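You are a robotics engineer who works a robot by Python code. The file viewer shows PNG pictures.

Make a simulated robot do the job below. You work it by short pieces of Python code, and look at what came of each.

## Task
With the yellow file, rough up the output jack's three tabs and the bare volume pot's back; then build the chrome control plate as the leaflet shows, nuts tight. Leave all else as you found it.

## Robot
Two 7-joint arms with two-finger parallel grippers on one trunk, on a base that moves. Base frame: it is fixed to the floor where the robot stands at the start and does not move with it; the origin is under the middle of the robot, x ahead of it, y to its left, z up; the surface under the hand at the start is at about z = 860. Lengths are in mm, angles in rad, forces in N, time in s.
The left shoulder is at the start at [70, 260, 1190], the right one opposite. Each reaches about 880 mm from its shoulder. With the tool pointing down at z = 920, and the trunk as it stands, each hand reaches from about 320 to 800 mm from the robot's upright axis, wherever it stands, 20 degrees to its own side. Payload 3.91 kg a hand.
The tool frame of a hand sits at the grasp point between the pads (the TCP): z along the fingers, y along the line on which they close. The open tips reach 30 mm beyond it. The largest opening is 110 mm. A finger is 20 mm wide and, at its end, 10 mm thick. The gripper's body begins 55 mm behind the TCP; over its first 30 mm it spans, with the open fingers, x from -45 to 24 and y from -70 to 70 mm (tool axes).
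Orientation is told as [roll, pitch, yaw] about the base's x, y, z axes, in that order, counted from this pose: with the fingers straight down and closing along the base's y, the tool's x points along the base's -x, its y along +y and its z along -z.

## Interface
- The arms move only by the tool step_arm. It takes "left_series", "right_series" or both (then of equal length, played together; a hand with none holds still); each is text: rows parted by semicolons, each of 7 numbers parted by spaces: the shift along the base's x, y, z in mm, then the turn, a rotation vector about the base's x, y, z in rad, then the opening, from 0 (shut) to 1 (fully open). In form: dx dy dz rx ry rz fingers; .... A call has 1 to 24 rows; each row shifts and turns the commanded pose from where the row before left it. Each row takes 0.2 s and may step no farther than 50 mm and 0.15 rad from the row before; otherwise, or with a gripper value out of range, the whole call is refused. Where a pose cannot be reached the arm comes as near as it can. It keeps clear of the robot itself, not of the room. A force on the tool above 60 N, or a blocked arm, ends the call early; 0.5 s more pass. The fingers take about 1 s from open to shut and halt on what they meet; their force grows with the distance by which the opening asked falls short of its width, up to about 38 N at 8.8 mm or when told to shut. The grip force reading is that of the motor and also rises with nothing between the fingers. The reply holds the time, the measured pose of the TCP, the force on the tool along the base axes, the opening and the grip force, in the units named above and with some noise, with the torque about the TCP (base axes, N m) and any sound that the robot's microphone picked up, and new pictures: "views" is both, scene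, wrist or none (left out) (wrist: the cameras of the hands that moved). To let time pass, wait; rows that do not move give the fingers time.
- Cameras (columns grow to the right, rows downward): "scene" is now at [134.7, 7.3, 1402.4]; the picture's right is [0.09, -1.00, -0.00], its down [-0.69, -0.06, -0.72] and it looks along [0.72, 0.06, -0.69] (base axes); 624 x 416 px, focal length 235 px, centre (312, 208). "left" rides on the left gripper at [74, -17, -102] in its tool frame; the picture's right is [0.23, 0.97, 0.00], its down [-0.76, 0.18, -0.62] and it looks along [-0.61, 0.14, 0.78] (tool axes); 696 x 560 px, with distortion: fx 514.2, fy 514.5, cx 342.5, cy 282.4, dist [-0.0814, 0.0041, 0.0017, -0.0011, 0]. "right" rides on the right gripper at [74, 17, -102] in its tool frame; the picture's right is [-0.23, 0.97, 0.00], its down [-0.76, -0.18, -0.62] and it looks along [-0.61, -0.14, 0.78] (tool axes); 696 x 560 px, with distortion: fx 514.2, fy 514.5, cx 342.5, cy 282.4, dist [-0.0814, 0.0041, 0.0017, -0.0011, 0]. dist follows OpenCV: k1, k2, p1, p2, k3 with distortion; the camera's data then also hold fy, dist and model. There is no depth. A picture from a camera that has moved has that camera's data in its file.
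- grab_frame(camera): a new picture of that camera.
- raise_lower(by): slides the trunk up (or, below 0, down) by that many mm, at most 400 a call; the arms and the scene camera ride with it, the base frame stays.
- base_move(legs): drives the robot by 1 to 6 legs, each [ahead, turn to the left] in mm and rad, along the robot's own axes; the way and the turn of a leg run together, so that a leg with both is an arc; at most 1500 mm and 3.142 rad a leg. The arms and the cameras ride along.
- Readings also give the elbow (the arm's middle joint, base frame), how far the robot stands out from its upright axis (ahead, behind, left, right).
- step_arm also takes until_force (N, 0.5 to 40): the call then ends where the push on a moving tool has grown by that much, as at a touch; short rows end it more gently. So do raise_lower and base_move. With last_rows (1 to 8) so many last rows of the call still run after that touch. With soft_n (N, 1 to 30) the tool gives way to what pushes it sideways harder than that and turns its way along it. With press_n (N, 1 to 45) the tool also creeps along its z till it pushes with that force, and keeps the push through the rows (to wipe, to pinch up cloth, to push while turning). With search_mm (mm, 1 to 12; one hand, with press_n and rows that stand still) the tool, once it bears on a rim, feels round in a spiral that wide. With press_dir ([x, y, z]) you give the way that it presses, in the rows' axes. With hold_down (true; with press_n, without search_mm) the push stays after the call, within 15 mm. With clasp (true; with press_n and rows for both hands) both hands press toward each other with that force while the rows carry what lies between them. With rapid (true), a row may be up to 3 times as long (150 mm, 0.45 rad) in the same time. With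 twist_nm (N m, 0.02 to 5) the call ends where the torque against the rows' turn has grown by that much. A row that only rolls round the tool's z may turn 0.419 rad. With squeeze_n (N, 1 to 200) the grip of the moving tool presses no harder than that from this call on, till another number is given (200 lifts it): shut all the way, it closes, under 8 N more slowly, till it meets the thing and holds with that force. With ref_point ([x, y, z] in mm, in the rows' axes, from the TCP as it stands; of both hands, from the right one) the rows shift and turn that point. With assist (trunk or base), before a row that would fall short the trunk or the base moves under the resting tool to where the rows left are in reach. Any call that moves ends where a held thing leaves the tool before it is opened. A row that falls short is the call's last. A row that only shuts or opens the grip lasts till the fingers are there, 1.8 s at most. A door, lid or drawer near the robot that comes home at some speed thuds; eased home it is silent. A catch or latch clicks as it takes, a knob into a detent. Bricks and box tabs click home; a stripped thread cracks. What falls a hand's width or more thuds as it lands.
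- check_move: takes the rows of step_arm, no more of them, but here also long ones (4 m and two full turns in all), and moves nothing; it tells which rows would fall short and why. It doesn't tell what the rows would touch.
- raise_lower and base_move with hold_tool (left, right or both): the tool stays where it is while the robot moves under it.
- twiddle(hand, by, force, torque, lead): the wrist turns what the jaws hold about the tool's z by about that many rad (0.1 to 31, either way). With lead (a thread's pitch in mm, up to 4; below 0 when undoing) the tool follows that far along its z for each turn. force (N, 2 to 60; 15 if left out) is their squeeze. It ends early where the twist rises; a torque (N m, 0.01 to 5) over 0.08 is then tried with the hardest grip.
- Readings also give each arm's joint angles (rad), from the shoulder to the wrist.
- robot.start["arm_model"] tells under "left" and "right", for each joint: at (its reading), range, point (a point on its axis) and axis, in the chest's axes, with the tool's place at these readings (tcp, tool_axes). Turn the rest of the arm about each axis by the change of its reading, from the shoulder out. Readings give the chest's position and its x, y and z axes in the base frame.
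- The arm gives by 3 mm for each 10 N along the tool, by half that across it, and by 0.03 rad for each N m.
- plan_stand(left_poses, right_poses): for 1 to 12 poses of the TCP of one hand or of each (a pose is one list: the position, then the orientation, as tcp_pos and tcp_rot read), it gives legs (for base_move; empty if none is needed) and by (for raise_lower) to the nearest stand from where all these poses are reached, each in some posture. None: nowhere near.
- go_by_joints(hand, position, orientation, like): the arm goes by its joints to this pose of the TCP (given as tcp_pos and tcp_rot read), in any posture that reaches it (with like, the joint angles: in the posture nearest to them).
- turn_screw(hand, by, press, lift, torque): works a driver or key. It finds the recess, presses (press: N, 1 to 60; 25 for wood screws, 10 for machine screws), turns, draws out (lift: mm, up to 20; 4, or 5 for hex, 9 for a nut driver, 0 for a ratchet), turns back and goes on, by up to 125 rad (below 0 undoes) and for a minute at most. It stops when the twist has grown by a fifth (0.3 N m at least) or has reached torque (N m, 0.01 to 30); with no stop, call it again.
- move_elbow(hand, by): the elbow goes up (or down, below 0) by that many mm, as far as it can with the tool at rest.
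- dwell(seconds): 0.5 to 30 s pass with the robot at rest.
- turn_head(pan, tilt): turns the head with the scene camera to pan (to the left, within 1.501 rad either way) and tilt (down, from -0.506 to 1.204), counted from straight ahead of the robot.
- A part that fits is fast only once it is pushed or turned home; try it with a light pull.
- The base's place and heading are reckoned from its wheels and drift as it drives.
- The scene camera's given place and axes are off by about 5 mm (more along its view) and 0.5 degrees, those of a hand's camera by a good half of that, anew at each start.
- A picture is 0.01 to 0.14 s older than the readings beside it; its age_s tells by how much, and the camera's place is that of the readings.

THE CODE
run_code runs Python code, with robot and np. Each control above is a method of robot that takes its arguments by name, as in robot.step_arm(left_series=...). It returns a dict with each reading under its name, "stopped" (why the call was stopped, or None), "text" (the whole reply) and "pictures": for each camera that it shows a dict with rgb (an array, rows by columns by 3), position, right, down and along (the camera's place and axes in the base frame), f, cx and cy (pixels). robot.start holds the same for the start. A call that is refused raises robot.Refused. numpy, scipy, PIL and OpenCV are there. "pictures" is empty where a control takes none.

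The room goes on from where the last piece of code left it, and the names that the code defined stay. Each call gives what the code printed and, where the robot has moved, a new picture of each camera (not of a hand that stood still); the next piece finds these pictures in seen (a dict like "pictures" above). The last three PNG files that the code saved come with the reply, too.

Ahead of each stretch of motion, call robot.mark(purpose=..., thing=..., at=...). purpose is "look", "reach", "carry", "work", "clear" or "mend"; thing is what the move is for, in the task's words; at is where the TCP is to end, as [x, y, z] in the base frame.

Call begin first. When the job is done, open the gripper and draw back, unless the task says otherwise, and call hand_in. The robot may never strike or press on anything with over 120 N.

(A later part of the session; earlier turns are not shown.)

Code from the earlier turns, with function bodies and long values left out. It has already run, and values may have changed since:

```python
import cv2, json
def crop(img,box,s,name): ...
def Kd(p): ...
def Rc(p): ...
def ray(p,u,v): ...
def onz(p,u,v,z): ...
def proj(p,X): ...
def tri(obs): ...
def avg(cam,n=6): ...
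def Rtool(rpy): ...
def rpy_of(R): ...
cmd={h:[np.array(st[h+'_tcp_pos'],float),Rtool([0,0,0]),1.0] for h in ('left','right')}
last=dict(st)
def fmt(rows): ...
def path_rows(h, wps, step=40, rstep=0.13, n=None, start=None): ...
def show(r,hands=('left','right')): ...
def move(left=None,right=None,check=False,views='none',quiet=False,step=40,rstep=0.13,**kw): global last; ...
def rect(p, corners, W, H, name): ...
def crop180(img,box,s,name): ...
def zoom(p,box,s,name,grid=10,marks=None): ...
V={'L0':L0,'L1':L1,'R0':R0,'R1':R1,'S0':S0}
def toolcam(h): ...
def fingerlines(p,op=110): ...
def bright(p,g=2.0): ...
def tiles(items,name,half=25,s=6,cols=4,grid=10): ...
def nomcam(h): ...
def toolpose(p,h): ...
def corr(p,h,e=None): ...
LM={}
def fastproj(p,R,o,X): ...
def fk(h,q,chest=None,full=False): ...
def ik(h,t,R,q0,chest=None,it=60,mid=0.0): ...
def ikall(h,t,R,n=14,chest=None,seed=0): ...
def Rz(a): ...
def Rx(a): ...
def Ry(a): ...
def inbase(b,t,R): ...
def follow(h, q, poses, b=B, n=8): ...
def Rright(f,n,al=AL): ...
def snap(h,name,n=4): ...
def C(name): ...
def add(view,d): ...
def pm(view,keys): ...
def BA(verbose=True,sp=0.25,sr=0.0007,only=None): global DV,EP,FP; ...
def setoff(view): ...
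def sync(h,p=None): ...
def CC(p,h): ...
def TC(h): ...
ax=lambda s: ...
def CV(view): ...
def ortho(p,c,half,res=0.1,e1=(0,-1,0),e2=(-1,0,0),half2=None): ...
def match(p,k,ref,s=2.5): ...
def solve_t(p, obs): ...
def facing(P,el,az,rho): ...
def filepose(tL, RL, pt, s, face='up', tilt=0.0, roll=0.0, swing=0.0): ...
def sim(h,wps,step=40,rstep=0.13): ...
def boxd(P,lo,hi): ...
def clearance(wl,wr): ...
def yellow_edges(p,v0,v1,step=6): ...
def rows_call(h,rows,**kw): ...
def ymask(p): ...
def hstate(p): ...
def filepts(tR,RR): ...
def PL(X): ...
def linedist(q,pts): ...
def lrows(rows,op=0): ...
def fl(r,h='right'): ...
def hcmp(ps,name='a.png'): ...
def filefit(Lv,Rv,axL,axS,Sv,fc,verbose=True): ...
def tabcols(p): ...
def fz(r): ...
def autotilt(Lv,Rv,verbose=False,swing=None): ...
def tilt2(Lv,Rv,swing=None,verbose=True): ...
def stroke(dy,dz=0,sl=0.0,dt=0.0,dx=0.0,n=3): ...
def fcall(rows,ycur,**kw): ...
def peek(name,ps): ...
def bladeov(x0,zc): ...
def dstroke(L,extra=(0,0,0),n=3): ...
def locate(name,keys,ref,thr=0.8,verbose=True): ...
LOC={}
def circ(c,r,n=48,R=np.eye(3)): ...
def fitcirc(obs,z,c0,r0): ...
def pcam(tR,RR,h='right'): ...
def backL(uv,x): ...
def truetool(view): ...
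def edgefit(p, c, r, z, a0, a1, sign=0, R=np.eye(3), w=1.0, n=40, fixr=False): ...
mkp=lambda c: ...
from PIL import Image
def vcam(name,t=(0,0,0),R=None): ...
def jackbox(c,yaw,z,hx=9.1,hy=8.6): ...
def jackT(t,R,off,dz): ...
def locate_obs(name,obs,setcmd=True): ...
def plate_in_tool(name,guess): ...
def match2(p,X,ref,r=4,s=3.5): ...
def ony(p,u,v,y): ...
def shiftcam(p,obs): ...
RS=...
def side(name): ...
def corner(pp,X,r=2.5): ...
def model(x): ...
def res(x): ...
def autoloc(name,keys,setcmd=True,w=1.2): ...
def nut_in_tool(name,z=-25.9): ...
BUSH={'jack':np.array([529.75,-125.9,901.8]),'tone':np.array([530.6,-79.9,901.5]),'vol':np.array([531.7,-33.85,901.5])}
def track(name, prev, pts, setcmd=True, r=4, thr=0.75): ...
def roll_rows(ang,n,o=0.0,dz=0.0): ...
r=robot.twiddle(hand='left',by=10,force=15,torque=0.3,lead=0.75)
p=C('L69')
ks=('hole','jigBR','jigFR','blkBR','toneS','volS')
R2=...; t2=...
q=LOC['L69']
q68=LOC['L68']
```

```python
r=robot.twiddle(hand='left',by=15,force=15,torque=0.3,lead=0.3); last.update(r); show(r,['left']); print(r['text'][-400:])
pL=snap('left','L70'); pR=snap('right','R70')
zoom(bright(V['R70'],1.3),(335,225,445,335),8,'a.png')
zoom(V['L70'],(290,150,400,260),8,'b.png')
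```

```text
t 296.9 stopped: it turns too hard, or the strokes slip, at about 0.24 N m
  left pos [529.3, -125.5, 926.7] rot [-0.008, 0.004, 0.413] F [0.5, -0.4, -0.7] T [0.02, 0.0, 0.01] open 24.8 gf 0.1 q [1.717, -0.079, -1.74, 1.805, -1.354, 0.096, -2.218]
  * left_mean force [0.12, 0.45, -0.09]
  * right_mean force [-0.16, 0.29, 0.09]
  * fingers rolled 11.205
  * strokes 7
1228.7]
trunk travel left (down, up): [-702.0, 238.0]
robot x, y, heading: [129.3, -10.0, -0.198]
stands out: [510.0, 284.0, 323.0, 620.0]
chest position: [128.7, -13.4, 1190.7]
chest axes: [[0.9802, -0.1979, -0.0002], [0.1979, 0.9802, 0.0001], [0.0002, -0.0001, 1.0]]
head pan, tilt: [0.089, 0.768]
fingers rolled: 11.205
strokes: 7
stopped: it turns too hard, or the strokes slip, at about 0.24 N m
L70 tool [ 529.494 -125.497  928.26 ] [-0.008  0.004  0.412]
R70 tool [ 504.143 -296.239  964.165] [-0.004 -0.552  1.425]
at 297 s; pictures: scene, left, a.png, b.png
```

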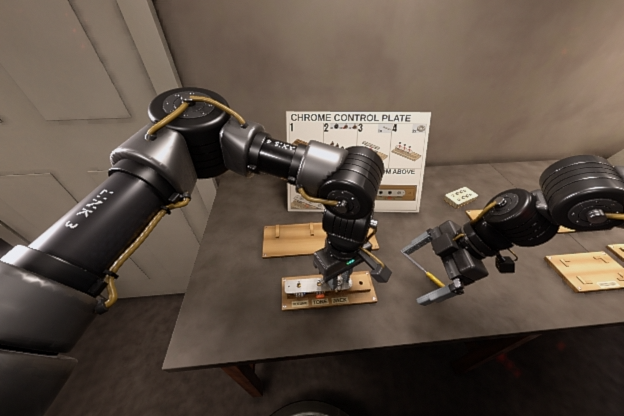

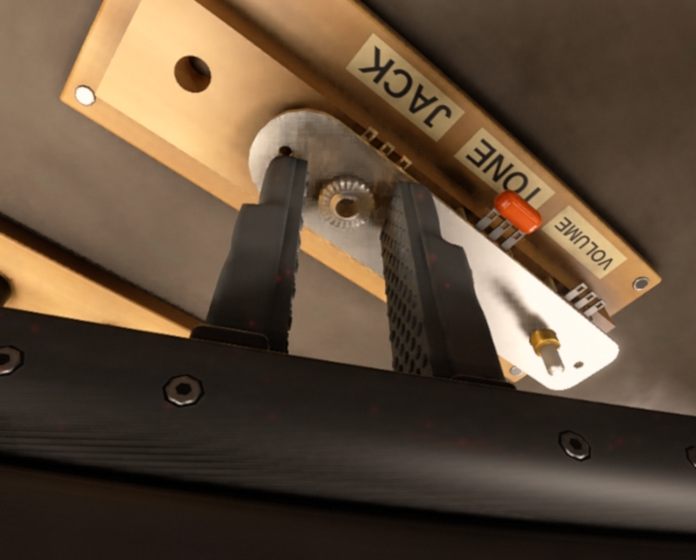

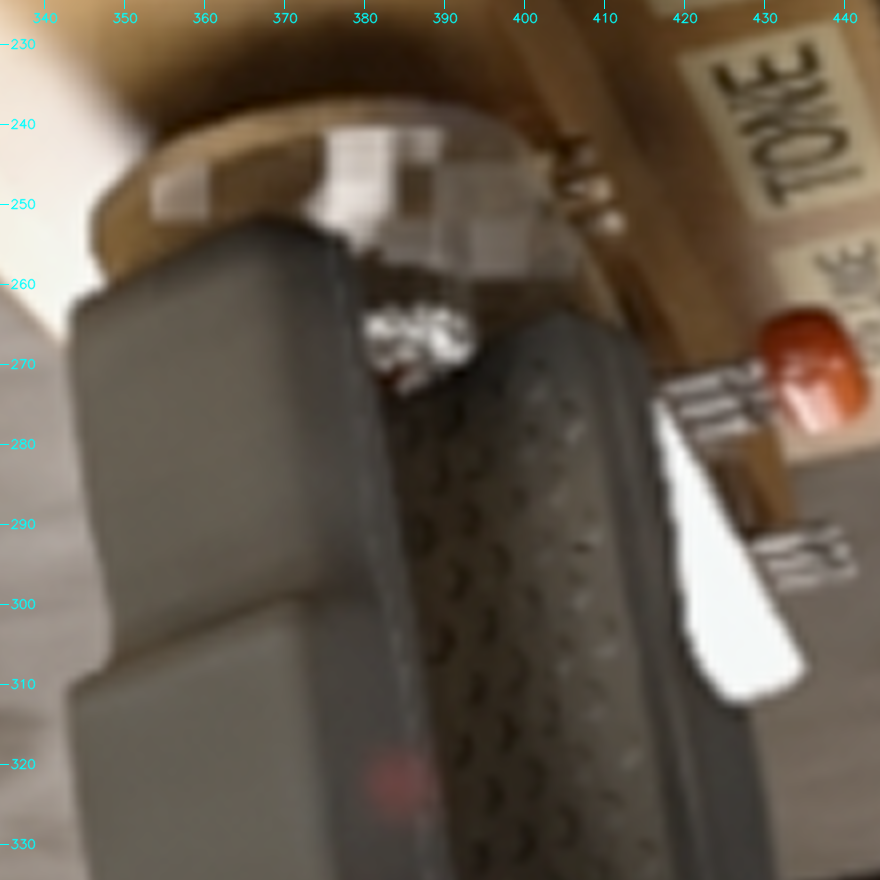

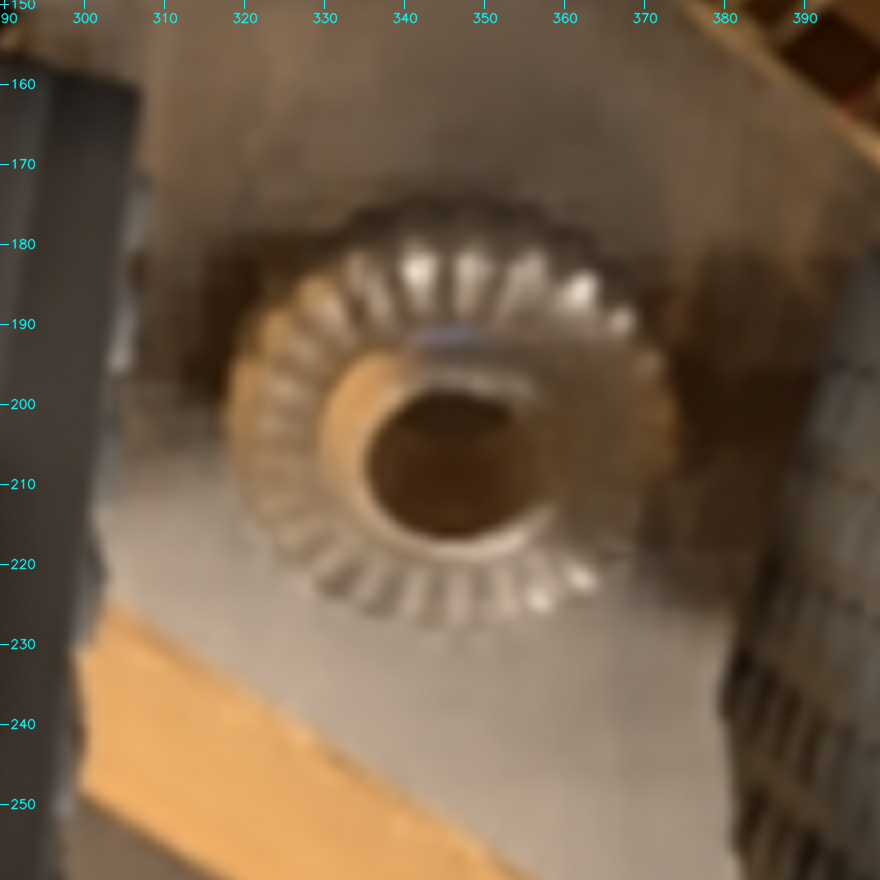

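```python
t2,R2=track('L70','L68',('hole','jigBR','jigFL','labBR','volS'),r=5)
q=LOC['L70']
print(t2+R2@[0,0,28])
for z in (901.8,): print(z,'bore',edgefit(q,[529.9,-126,z],3.1,z,0,360,w=0.8))
zoom(q,(305,165,390,245),10,'a.png',marks=[proj(q,circ([529.75,-125.9,900.5],7.5)),proj(q,circ([529.75,-125.9,895.9],7.7)),proj(q,circ([529.75,-125.9,901.8],3.1))])
Image.fromarray(np.hstack([ortho(LOC['L69'],[529.75,-125.9,901.6],10,res=0.04),ortho(q,[529.75,-125.9,900.5],10,res=0.04)])).save('b.png')
```

```text
hole [-0.   0.5] 0.99; jigBR [0.1 0.4] 0.97; jigFL [1.8 1.8] 0.38; labBR [-0.1  0.9] 1.0; volS [0.2 1.3] 0.97; 
L70 shift [ 0.21 -0.55 -0.63] rot [-0.2 -0.1  0.5] res 0.1 tool [ 529.7  -126.04  927.62] [-0.008  0.004  0.413]
[ 529.68  -126.289  899.625]
901.8 bore (array([ 529.799, -125.938]), np.float64(3.0832186530479713), np.float64(0.05465860283869861))
at 297 s; pictures: a.png, b.png
```

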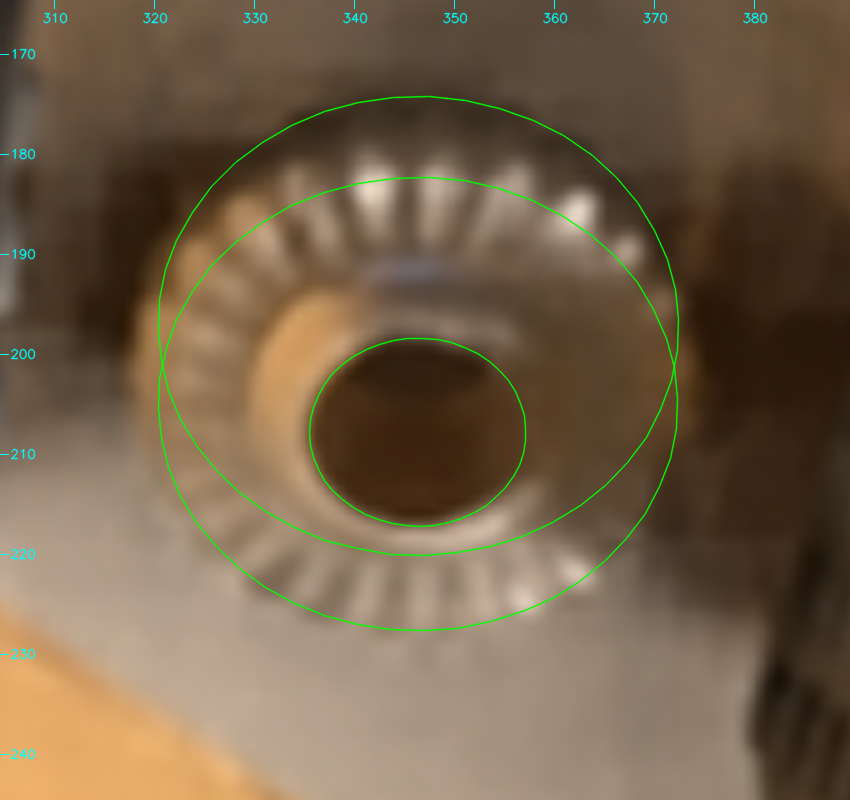

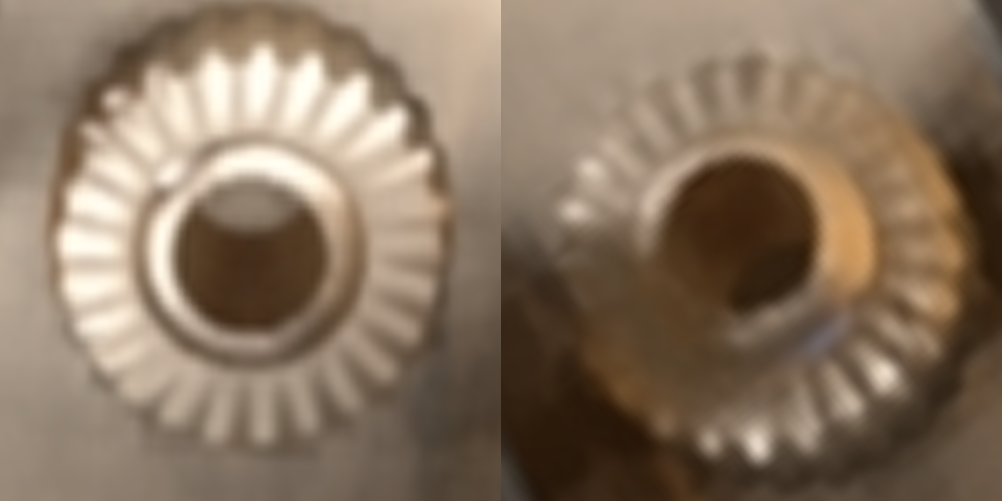

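```python
r=rows_call('left',[[0.05,0.3,-0.6,0,0,0,0.22],[0,0,0,0,0,0,0.0]])
A=snap('left','L71')
r=rows_call('left',roll_rows(0.45,9),twist_nm=0.45)
B=snap('left','L72')
qa=vcam('L71'); qb=vcam('L72')
Image.fromarray(np.hstack([ortho(qa,[0,0,-26.4],10,res=0.04),ortho(qb,[0,0,-26.4],10,res=0.04)])).save('b.png')
```

```text
t 298.2 stopped: None
  left pos [530.3, -126.4, 925.1] rot [-0.008, 0.004, 0.415] F [0.4, -3.2, 2.6] T [0.03, 0.0, -0.01] open 14.1 gf 37.9 q [1.73, -0.079, -1.759, 1.81, -1.33, 0.103, -2.213]
  * left joints allow a turn about the tool's z of [0.873, -5.236]
L71 tool [ 530.869 -124.353  925.911] [-0.007  0.002  0.414]
t 301.2 stopped: None
  left pos [530.7, -126.4, 925.0] rot [-0.004, 0.005, -0.029] F [-0.8, -2.7, 0.8] T [-0.01, 0.06, 0.22] open 14.2 gf 37.8 q [1.845, -0.11, -1.918, 1.827, -1.131, 0.173, -2.613]
  * left joints allow a turn about the tool's z of [0.349, -5.585]
L72 tool [ 530.667 -125.441  926.263] [-0.005  0.005 -0.029]
at 301 s; pictures: scene, left, b.png
```

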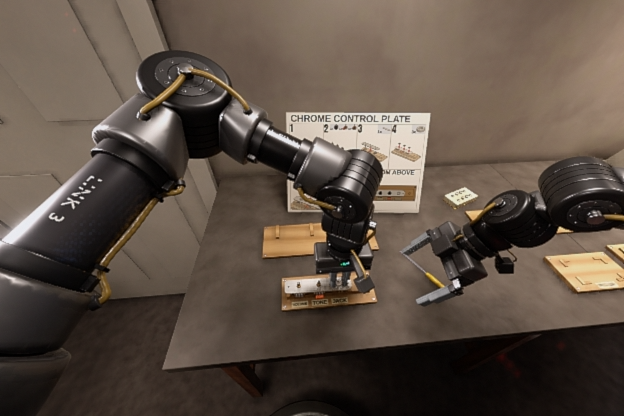

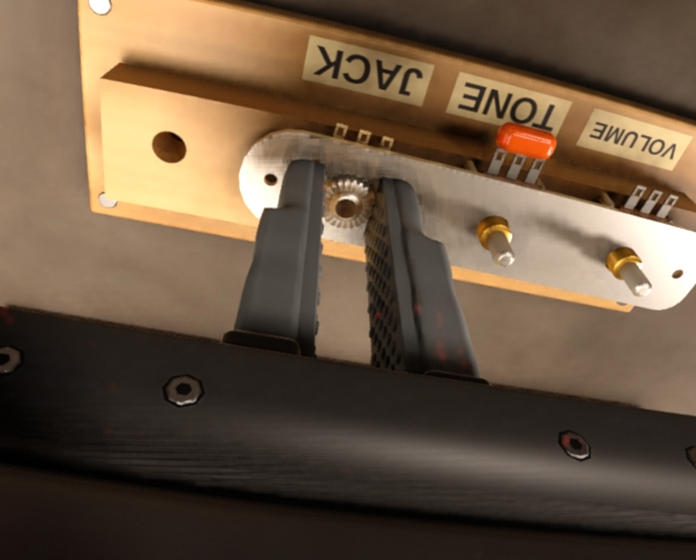

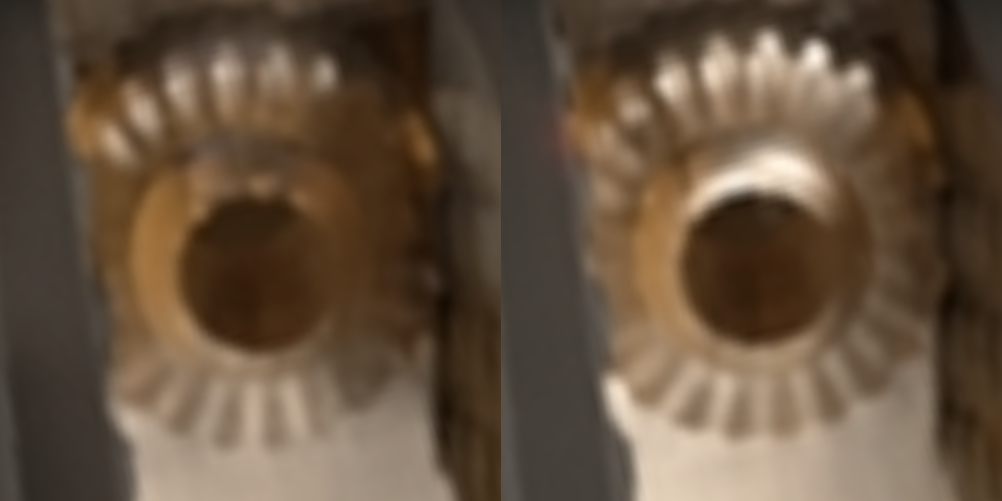

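```python
track('L71','L70',('hole','jigBR','labBR','volS'),r=5,setcmd=False)
t2,R2=track('L72','L70',('hole','labBR','volS','jigFR'),r=5)
def polar(q,c,r0=5.2,r1=7.3,n=720):
    a=np.linspace(0,2*np.pi,n,endpoint=False); rr=np.linspace(r0,r1,12)
    X=np.array([[c[0]+r*np.cos(t),c[1]+r*np.sin(t),c[2]] for r in rr for t in a])
    uv=fastproj(q,Rc(q),np.array(q['position']),X).reshape(len(rr),n,2).astype(np.float32)
    return cv2.remap(q['rgb'],uv[...,0],uv[...,1],cv2.INTER_CUBIC)
rowsI=[];rowsP=[]
for nm in ('L68','L69','L70','L71','L72'):
    q=LOC[nm]; z=901.8
    c,r_,e=edgefit(q,[529.8,-125.9,z],3.1,z,0,360,w=0.8)
    P=polar(q,np.r_[c,{'L68':903,'L69':901.7}.get(nm,900.5)]); rowsP.append(cv2.resize(P,(1440,70)))
    g=P.astype(float).mean((0,2)); g=np.log(g); F=np.fft.rfft(g-cv2.GaussianBlur(g[None],(0,0),15)[0]); k=20+np.argmax(np.abs(F[20:36]))
    print(nm,c.round(2),'teeth',k,'phase',round(-np.angle(F[24])/24,3))
    if nm!='L69': rowsI.append(ortho(q,[515,-125.7,891.3],14,res=0.08))
Image.fromarray(np.vstack(rowsP)).save('a.png'); Image.fromarray(np.hstack(rowsI)).save('b.png')
```

```text
hole [1.  1.6] 0.99; jigBR [0.9 1.8] 0.99; labBR [1.3 1. ] 1.0; volS [0.7 0.4] 0.99; 
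L71 shift [-1.39 -1.54  0.99] rot [ 0.1  0.4 -0.8] res 0.3 tool [ 529.5  -125.89  926.9 ] [-0.007  0.003  0.413]
hole [0.4 0.5] 0.97; labBR [0.7 0.2] 0.99; volS [0.4 0.1] 0.88; 
L72 shift [-0.66 -0.37  0.37] rot [-0.2  0.4 -0. ] res 0.3 tool [ 530.02 -125.8   926.64] [-0.005  0.005 -0.029]
L68 [ 530.25 -126.54] teeth 23 phase 0.111
L69 [ 529.72 -125.88] teeth 25 phase 0.021
L70 [ 529.81 -125.94] teeth 25 phase 0.027
L71 [ 529.65 -125.95] teeth 25 phase 0.047
L72 [ 529.69 -125.88] teeth 23 phase 0.053
at 301 s; pictures: a.png, b.png
```

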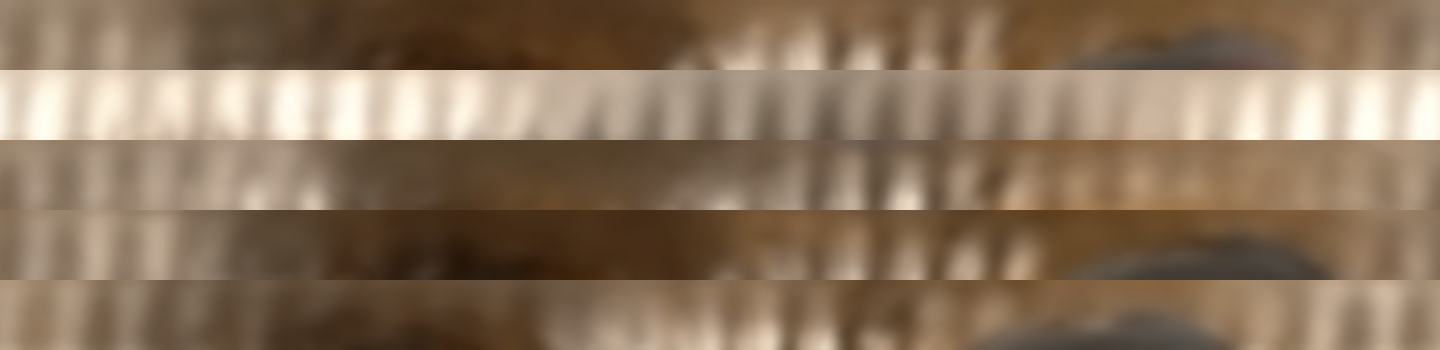

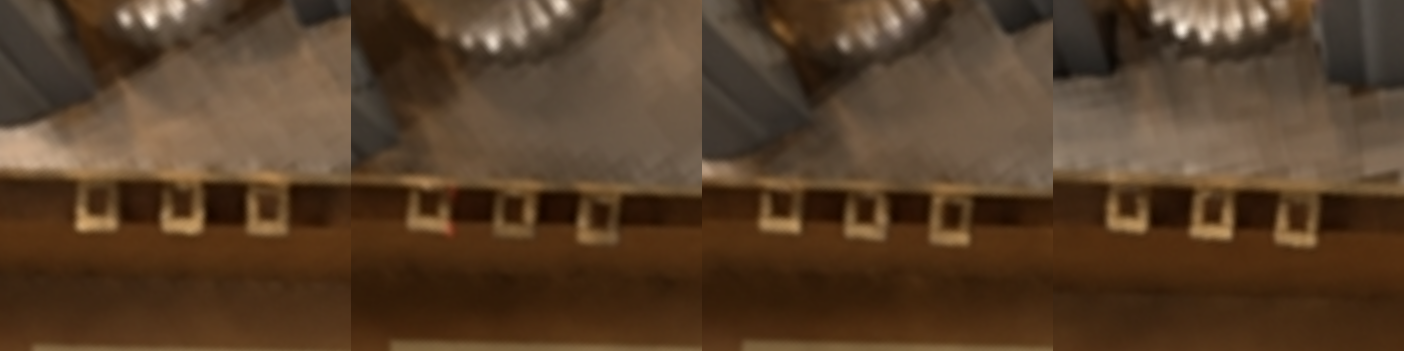

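```python
r=rows_call('left',roll_rows(0.11,2),twist_nm=0.3)
B=snap('left','L73')
def knurl(nm,z=-26.2,zb=-24.9):
    q=vcam(nm); c,r_,e=edgefit(q,[0,0,zb],3.1,zb,0,360,w=0.9)
    return polar(q,np.r_[c,z])
def kshift(a,b):
    out=[]
    for lo,hi in ((-70,70),(290,430)):
        ph=[]
        for P in (a,b):
            g=np.log(P.astype(float).mean((0,2))+5); g=g-cv2.GaussianBlur(np.r_[g,g,g][None],(0,0),12)[0][720:1440]
            i=np.arange(lo,hi); ph.append(np.angle(np.sum(g[i]*np.hanning(len(i))*np.exp(-1j*24*i*2*np.pi/720))))
        out.append(-((ph[1]-ph[0]+np.pi)%(2*np.pi)-np.pi)/24)
    return np.round(out,3)
K={n:knurl(n) for n in ('L71','L72','L73')}
print('slip in hand (ccw +)',kshift(K['L71'],K['L72']),kshift(K['L72'],K['L73']))
Image.fromarray(np.vstack([cv2.resize(np.roll(K[n],180,1),(1440,70)) for n in K])).save('a.png')
```

```text
t 301.9 stopped: None
  left pos [530.7, -126.5, 924.9] rot [-0.005, 0.004, -0.137] F [-0.4, -2.9, 3.0] T [0.0, 0.03, 0.16] open 14.2 gf 38.3 q [1.852, -0.113, -1.929, 1.827, -1.119, 0.178, -2.721]
  * left joints allow a turn about the tool's z of [0.349, -5.76]
L73 tool [ 531.247 -125.317  926.372] [-0.007  0.004 -0.137]
slip in hand (ccw +) [0.062 0.06 ] [0.007 0.   ]
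at 302 s; pictures: scene, left, a.png
```

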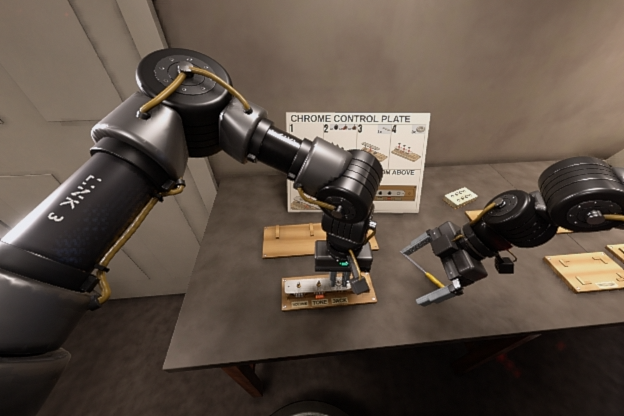

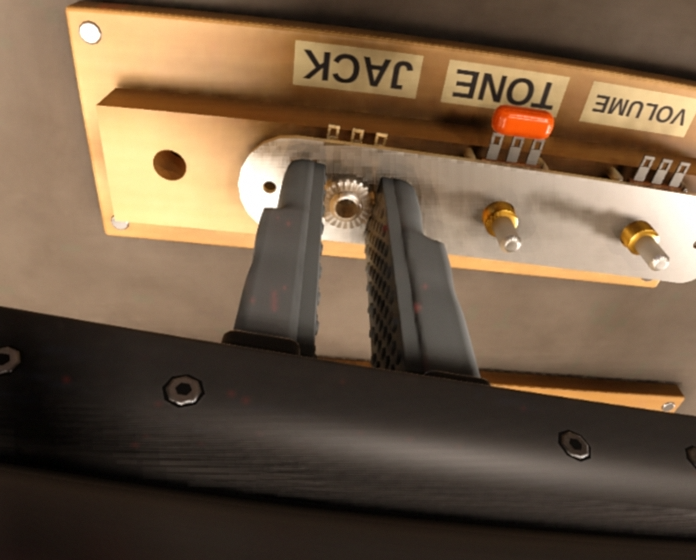

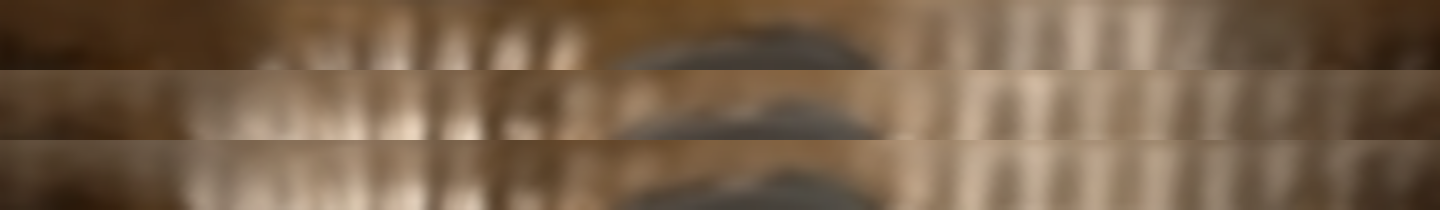

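```python
for i in range(4):
    r=robot.dwell(seconds=0.5); print(r['clock'],r['left_ft_torque'],r.get('left_mean force'),r['left_tcp_rot'],[k for k in r if 'sound' in k or 'heard' in k])
print(r['text'])
```

```text
302.4 [-0.03, 0.02, 0.15] [-0.9, -3.06, 3.11] [-0.006, 0.005, -0.142] []
302.9 [0.0, 0.06, 0.08] [-0.28, -3.03, 3.29] [-0.004, 0.007, -0.146] []
303.4 [-0.06, 0.03, 0.06] [-0.76, -2.77, 3.49] [-0.004, 0.007, -0.148] []
303.9 [-0.02, 0.02, 0.05] [-0.39, -2.41, 3.19] [-0.004, 0.007, -0.148] []
clock: 303.9
left_tcp_pos: [529.1, -124.9, 924.7]
left_tcp_rot: [-0.004, 0.007, -0.148]
left_force: [-1.1, -3.0, 3.7]
left_mean force: [-0.39, -2.41, 3.19]
left_ft_torque: [-0.02, 0.02, 0.05]
left_opening: 14.2
left_gripper_force: 37.8
left_joint angles: [1.854, -0.113, -1.929, 1.827, -1.117, 0.18, -2.73]
left_elbow: [591.8, 86.9, 1286.7]
right_tcp_pos: [503.9, -295.8, 963.9]
right_tcp_rot: [-0.002, -0.554, 1.425]
right_force: [0.1, 0.5, -0.8]
right_mean force: [0.49, 0.12, -0.13]
right_ft_torque: [-0.02, -0.01, -0.05]
right_opening: 110.1
right_gripper_force: 0.1
right_joint angles: [1.766, 0.939, -1.857, 2.215, -0.874, 0.197, 1.267]
right_elbow: [331.8, -613.9, 1230.5]
trunk travel left (down, up): [-702.0, 238.0]
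robot x, y, heading: [129.3, -10.0, -0.198]
stands out: [503.0, 284.0, 323.0, 621.0]
chest position: [130.1, -13.3, 1192.2]
chest axes: [[0.9802, -0.1979, 0.0], [0.1979, 0.9802, 0.0006], [-0.0002, -0.0006, 1.0]]
head pan, tilt: [0.089, 0.768]
at 304 s; pictures: scene
```

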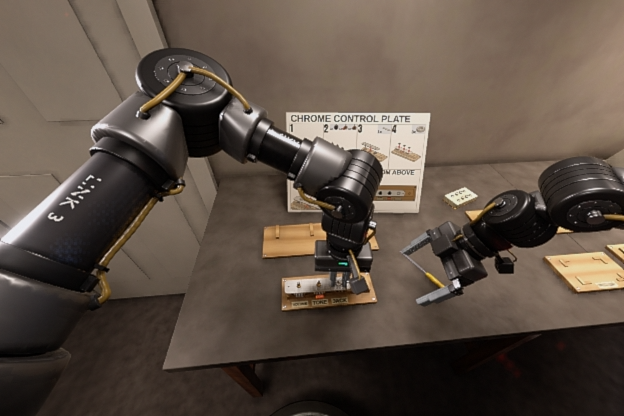

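```python
r=rows_call('left',roll_rows(0.24,6),twist_nm=0.28)
B=snap('left','L74'); K['L74']=knurl('L74'); print('slip',kshift(K['L73'],K['L74']))
print(r['text'][-300:])
```

```text
t 306.2 stopped: None
  left pos [529.1, -125.0, 924.7] rot [-0.005, 0.007, -0.38] F [-0.3, -0.1, 0.3] T [0.03, 0.0, 0.16] open 14.9 gf 38.5 q [1.869, -0.12, -1.95, 1.826, -1.091, 0.19, -2.958]
  * left joints allow a turn about the tool's z of [0.0, -5.934]
L74 tool [ 529.921 -125.838  927.816] [-0.005  0.005 -0.381]
slip [-0.102 -0.102]
 -5.934]
trunk travel left (down, up): [-702.0, 238.0]
robot x, y, heading: [129.3, -10.0, -0.198]
stands out: [501.0, 284.0, 323.0, 621.0]
chest position: [130.2, -12.9, 1192.2]
chest axes: [[0.9802, -0.1978, 0.0001], [0.1978, 0.9802, 0.0002], [-0.0001, -0.0002, 1.0]]
head pan, tilt: [0.089, 0.768]
at 306 s; pictures: scene, left
```

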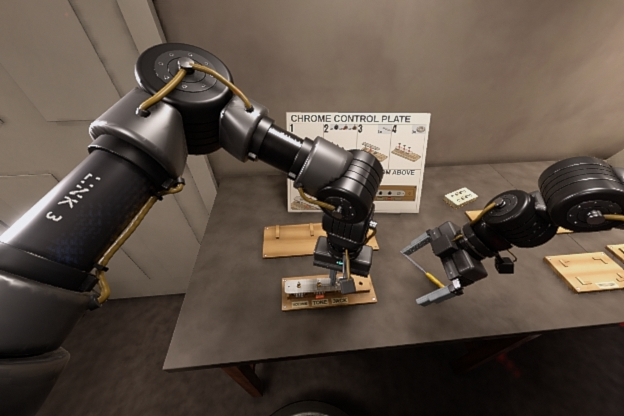

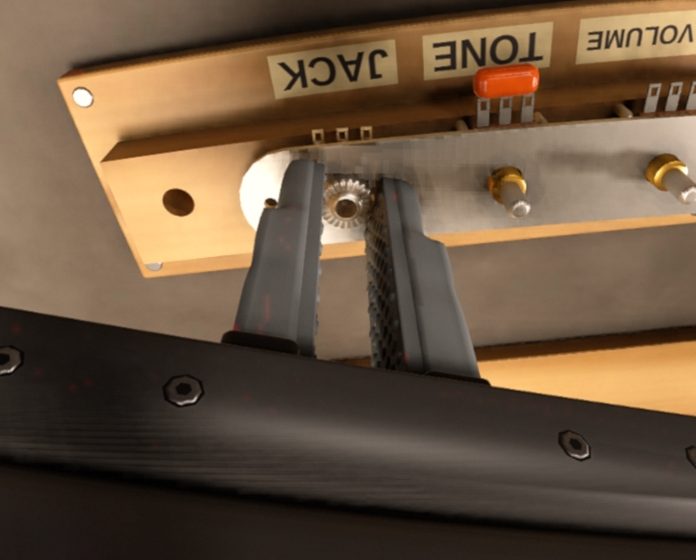

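```python
print('cap centre',ony(RS,436,271,-79.9), tri([(RS,436,271),(LOC['L68'],522,196),(LOC['L72'],527,141)]))
t2,R2=track('L74','L72',('hole','labBR','volS','toneS'),r=5)
cmd['left'][2]=0.2
nC=np.array([715.1,-234.3])
for yaw in (2.2,2.7,3.1):
    RC_=Rtool([0,0,yaw])
    w=[([529.8,-125.9,945],Rtool([0,0,-0.1]),0.22),([600,-165,950],Rtool([0,0,yaw/2]),0.23),([nC[0],nC[1],925],RC_,0.24),([nC[0],nC[1],908.5],RC_,0.24)]
    rows,_=path_rows('left',w,step=400,rstep=1.5)
    print(yaw,robot.check_move(left_series=fmt(rows))['text'])
```

```text
cap centre [502.932 -79.9   892.359] (array([503.204, -78.886, 891.999]), [array([-0.2,  0.1]), array([ 0.8, -0.5]), array([-0.4,  0.2])])
hole [ 0.4 -0.3] 0.99; labBR [-0.   0.4] 1.0; toneS [0.4 0.7] 0.86; 
L74 shift [ 0.29 -0.3  -1.2 ] rot [ 0.5  0.2 -0.5] res 0.1 tool [ 530.21 -126.16  926.61] [-0.005  0.006 -0.382]
2.2 left hand would fall short: row 3, 4 (row 3: joint 2 at its end (1 is at the shoulder); short by 42.0 mm and 0.332 rad; no clear posture reaches the last pose from here; it does with the base 100.0 mm ahead and 0.0 to the left; it does with the tool turned by [-0.035, -0.262, 0.0] rad about the base axes; with assist the robot looks for a place from which the rows are in reach)
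2.7 left hand would fall short: row 3, 4 (row 3: joint 2 at its end (1 is at the shoulder); short by 41.0 mm and 0.401 rad; no clear posture reaches the last pose from here; it does with the base 100.0 mm ahead and 0.0 to the left; it does with the tool turned by [-0.122, -0.244, 0.0] rad about the base axes; with assist the robot looks for a place from which the rows are in reach)
3.1 left hand would fall short: row 5, 6 (row 5: joint 2 at its end (1 is at the shoulder); short by 39.0 mm and 0.436 rad; no clear posture reaches the last pose from here; it does with the base 100.0 mm ahead and 0.0 to the left; it does with the tool turned by [-0.192, -0.175, 0.0] rad about the base axes; with assist the robot looks for a place from which the rows are in reach)
at 306 s; pictures: scene
```

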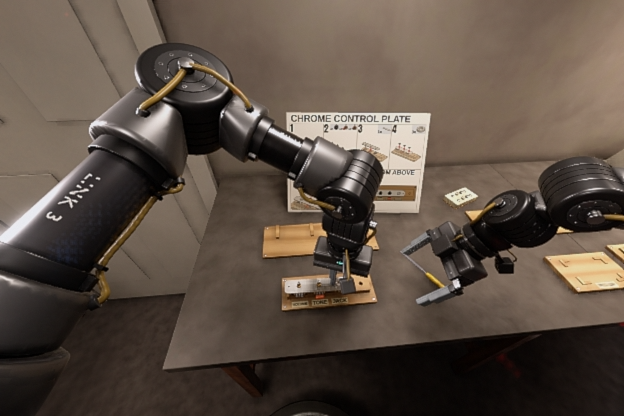

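```python
nA=np.array([702.25,-142.3]); RA=Rtool([0,0,np.pi-0.13])
robot.mark(purpose='clear',thing='nut on the jack',at=[530,-126,940])
cmd['left'][2]=0.0
r=move(left=[(None,None,0.22)],quiet=True)
robot.mark(purpose='reach',thing='second nut',at=[nA[0],nA[1],914])
Y=lambda a:Rtool([0,0,a])
r=move(left=[([531,-126,940],Y(-0.12),0.22,2),([560,-128,950],Y(0.58),0.23),([670,-139,948],Y(2.3),0.24),([698,-142,934],Y(2.87),0.24),([nA[0],nA[1],914],RA,0.24,2),(None,None,None,2)],rstep=0.145)
pL=snap('left','L75'); pR=snap('right','R75')
zoom(bright(V['R75'],1.0),(335,225,445,335),8,'a.png')
t2,R2=autoloc('L75',['nutA','nutC','pegA','pbFR','pbBR'])
```

```text
t 313.0 stopped: None
  left pos [700.6, -140.4, 913.8] rot [0.002, -0.005, 3.006] F [-0.2, 0.4, 0.6] T [0.0, 0.0, 0.02] open 25.5 gf 0.1 q [1.726, -0.168, -2.002, 1.038, -1.244, 0.367, -0.276]
  * left_mean force [-0.25, -0.37, 0.09]
  * right_mean force [-0.23, 0.12, 0.32]
  * left joints allow a turn about the tool's z of [3.142, -3.316]
L75 tool [ 702.927 -140.818  914.539] [ 0.003 -0.006  3.004]
R75 tool [ 504.861 -295.449  964.391] [-0.003 -0.554  1.425]
nutA [0.67 0.12] 4.55 0.03; nutC [0.65 0.21] 4.62 0.05; pegA [0.95 0.07] 3.08 0.06; pbFR [-0.19 -0.06] 2.69 0.08; 
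L75 shift [-0.63 -0.13  0.06] rot [ 0.3 -1.   1.6] res 1.2 tool [ 702.17 -140.95  914.62] [ 0.003 -0.005  3.006]
at 313 s; pictures: scene, left, a.png
```

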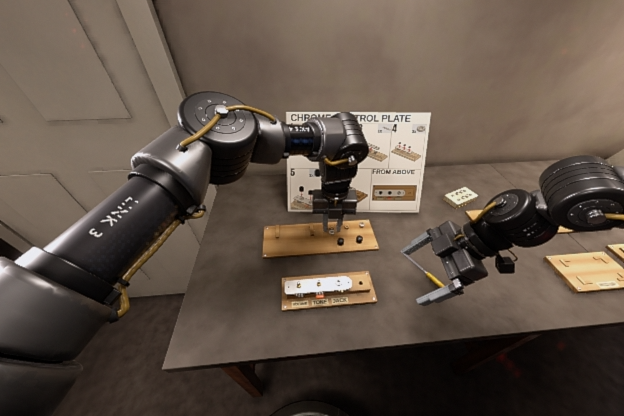

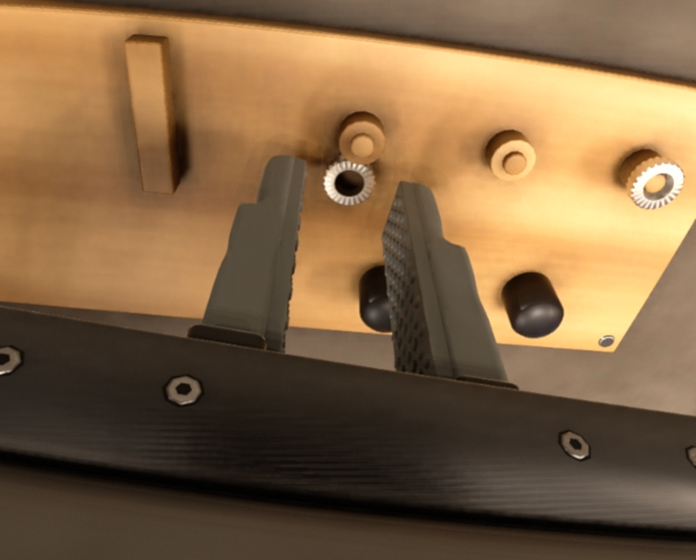

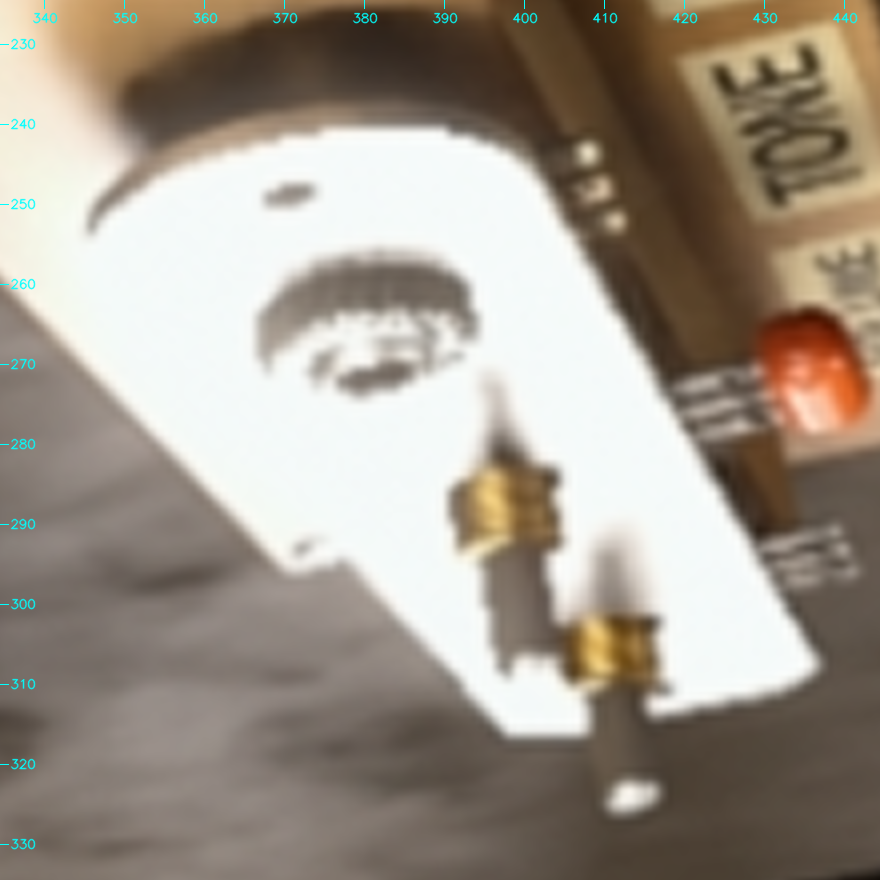

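```python
robot.mark(purpose='reach',thing='second nut',at=[nA[0],nA[1],900.6])
r=move(left=[([nA[0],nA[1]+0.2,901.2],RA,None,3),(None,None,None,2)])
pL=snap('left','L76')
t2,R2=autoloc('L76',['nutA','nutC','pegA','pbFR','pbBR'])
print('axis at nut',t2+R2@[0,0,28])
```

```text
t 314.1 stopped: None
  left pos [702.0, -142.3, 899.8] rot [0.003, 0.003, 3.013] F [0.1, 1.0, 1.8] T [0.05, 0.02, 0.0] open 25.5 gf 0.1 q [1.702, -0.175, -2.012, 1.025, -1.229, 0.344, -0.269]
  * left_mean force [-0.58, 0.17, 0.92]
  * right_mean force [0.04, 0.12, -0.19]
  * left joints allow a turn about the tool's z of [3.142, -3.316]
L76 tool [ 702.09  -143.682  901.088] [0.001 0.003 3.013]
nutA [-0.89 -1.05] 4.61 0.04; nutC [-0.78 -1.16] 4.61 0.05; pegA [-0.59 -1.15] 3.19 0.06; pbFR [-0.33 -0.64] 3.5 0.06; 
L76 shift [ 0.68  1.08 -0.11] rot [-0.1 -0.2  0.4] res 0.5 tool [ 702.76 -142.6   900.97] [0.001 0.003 3.013]
axis at nut [ 702.843 -142.643  872.973]
at 314 s; pictures: scene, left
```

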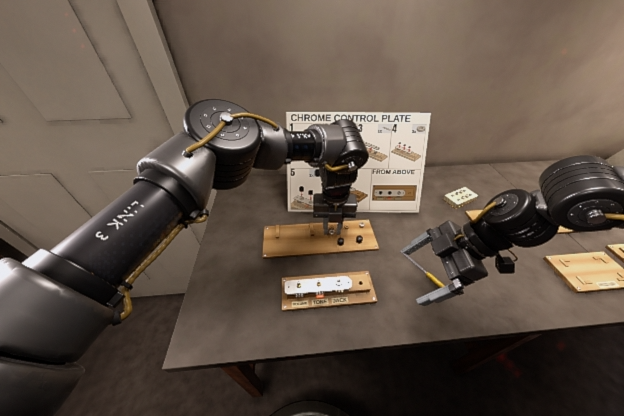

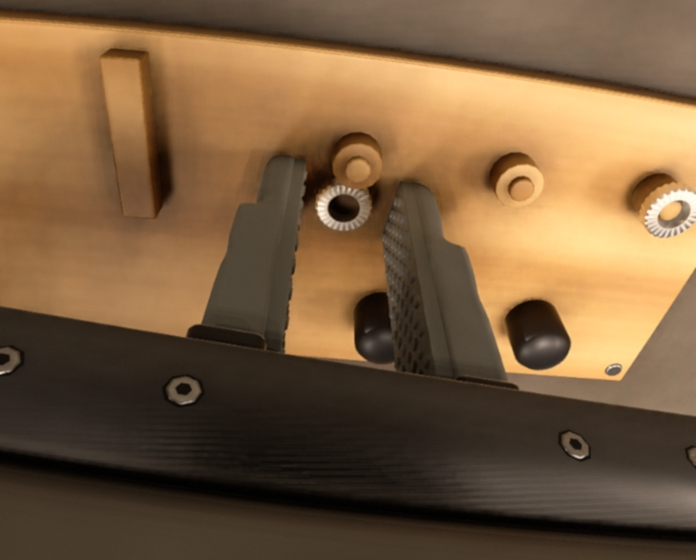

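```python
r=rows_call('left',[[-0.55,0.3,0.6,0,0,0,0.24],[0,0,0,0,0,0,0.24],[0,0,0,0,0,0,0.0]])
pL=snap('left','L77')
t2,R2=autoloc('L77',['nutC','pegA','pbFR','pbBR']); cmd['left'][2]=0.0
z=874.6-t2[2]; q,ci,ri=nut_in_tool('L77',z)
zoom(q,(290,150,400,260),7,'a.png',marks=[proj(q,circ([0,0,z],4.55))])
```

```text
t 315.4 stopped: None
  left pos [701.8, -141.4, 900.2] rot [0.003, 0.003, 3.011] F [-0.2, 1.4, 0.8] T [0.02, 0.02, 0.02] open 14.7 gf 37.8 q [1.702, -0.173, -2.009, 1.033, -1.23, 0.34, -0.267]
  * left_mean force [0.17, 0.36, 0.6]
  * right_mean force [0.14, 0.08, 0.13]
  * left joints allow a turn about the tool's z of [3.142, -3.316]
L77 tool [ 702.151 -141.118  900.605] [0.    0.003 3.011]
nutC [0.14 0.84] 4.61 0.05; pegA [0.24 0.52] 3.21 0.07; pbFR [-0.34  0.45] 2.55 0.1; 
L77 shift [ 0.03 -0.48  0.44] rot [0.2 0.  0.5] res 0.1 tool [ 702.16 -141.61  901.06] [0.    0.003 3.012]
nut in hand: centre [-0.36 -0.08] r 4.627 0.04550893606600592 at z -26.455389080117584
at 315 s; pictures: scene, left, a.png
```

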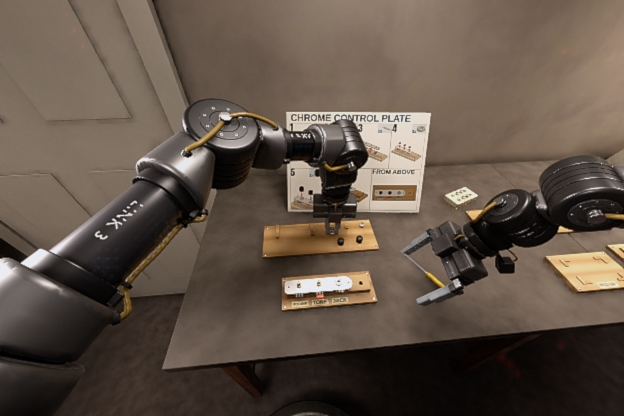

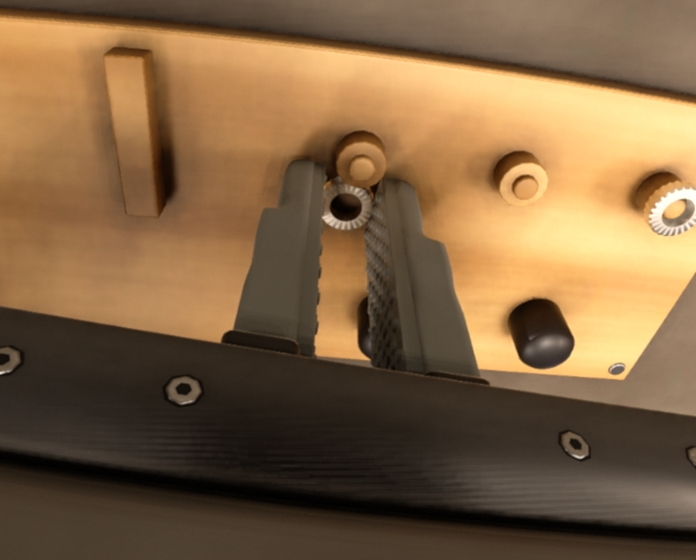

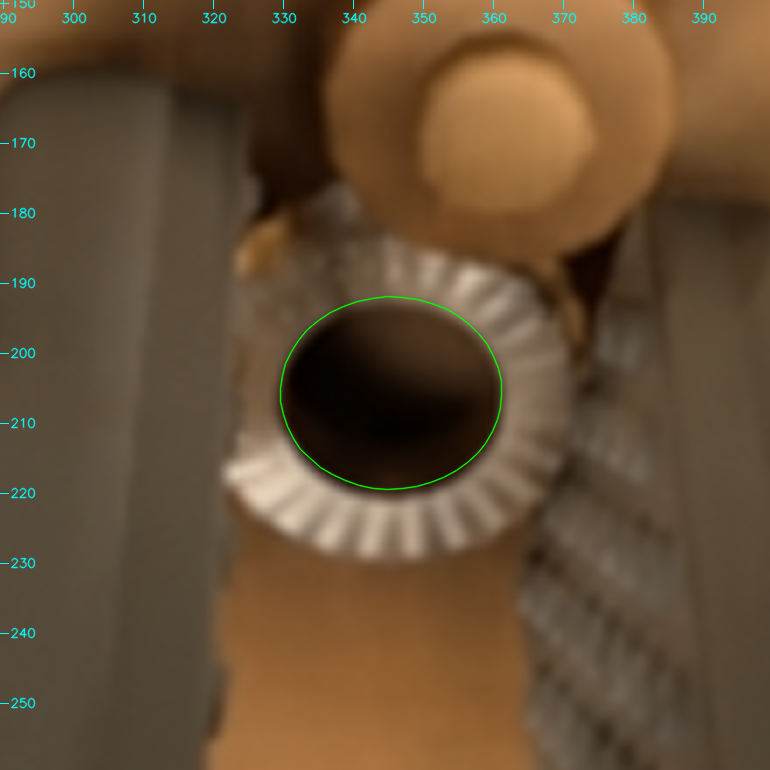

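```python
nT=np.array([-0.36,0.08,26.45]); RS0=Y(-1.3)
tgt=BUSH['vol']-RS0@nT
robot.mark(purpose='carry',thing='second nut',at=[tgt[0],tgt[1],931])
r=move(left=[([701.5,-141.5,918],None,None,2),([688,-132,945],Y(3.25),None,2),([548,-44,958],Y(4.75),None),([tgt[0],tgt[1],954],RS0,None,2),([tgt[0],tgt[1],947.5],RS0,None,1),(None,None,None,2)],rstep=0.145)
pL=snap('left','L78'); pR=snap('right','R78')
zoom(pR,(365,275,455,365),8,'b.png')
q,ci,ri=nut_in_tool('L78',-26.45)
p=C('L78')
ks=('jigFL','jigBL','blkBL','labBR','toneS','volS')
for k in ks: print(k,proj(p,LM[k]))
zoom(p,(310,165,385,240),10,'a.png',marks=[proj(p,circ(LM['volS'],2))])
```

```text
t 319.6 stopped: None
  left pos [531.3, -32.4, 944.6] rot [0.001, 0.0, -1.302] F [-0.2, 0.1, 0.1] T [0.02, 0.01, -0.03] open 14.7 gf 38.0 q [1.862, 0.127, -1.862, 2.119, -1.208, 0.12, 2.436]
  * left_mean force [0.07, -0.05, 0.0]
  * right_mean force [-0.25, -0.47, 0.18]
  * left joints allow a turn about the tool's z of [5.411, -0.524]
L78 tool [531.446 -32.391 947.003] [ 0.001  0.002 -1.303]
R78 tool [ 503.376 -295.725  964.13 ] [-0.004 -0.555  1.424]
nut in hand: centre [-0.26 -0.07] r 4.704 0.079057050407362 at z -26.45
jigFL [[307.891   3.328]]
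jigBL [[472.985 105.212]]
blkBL [[446.283 119.031]]
labBR [[188.697 228.703]]
toneS [[277.765 297.46 ]]
volS [[343.715 196.263]]
at 320 s; pictures: scene, left, b.png, a.png
```

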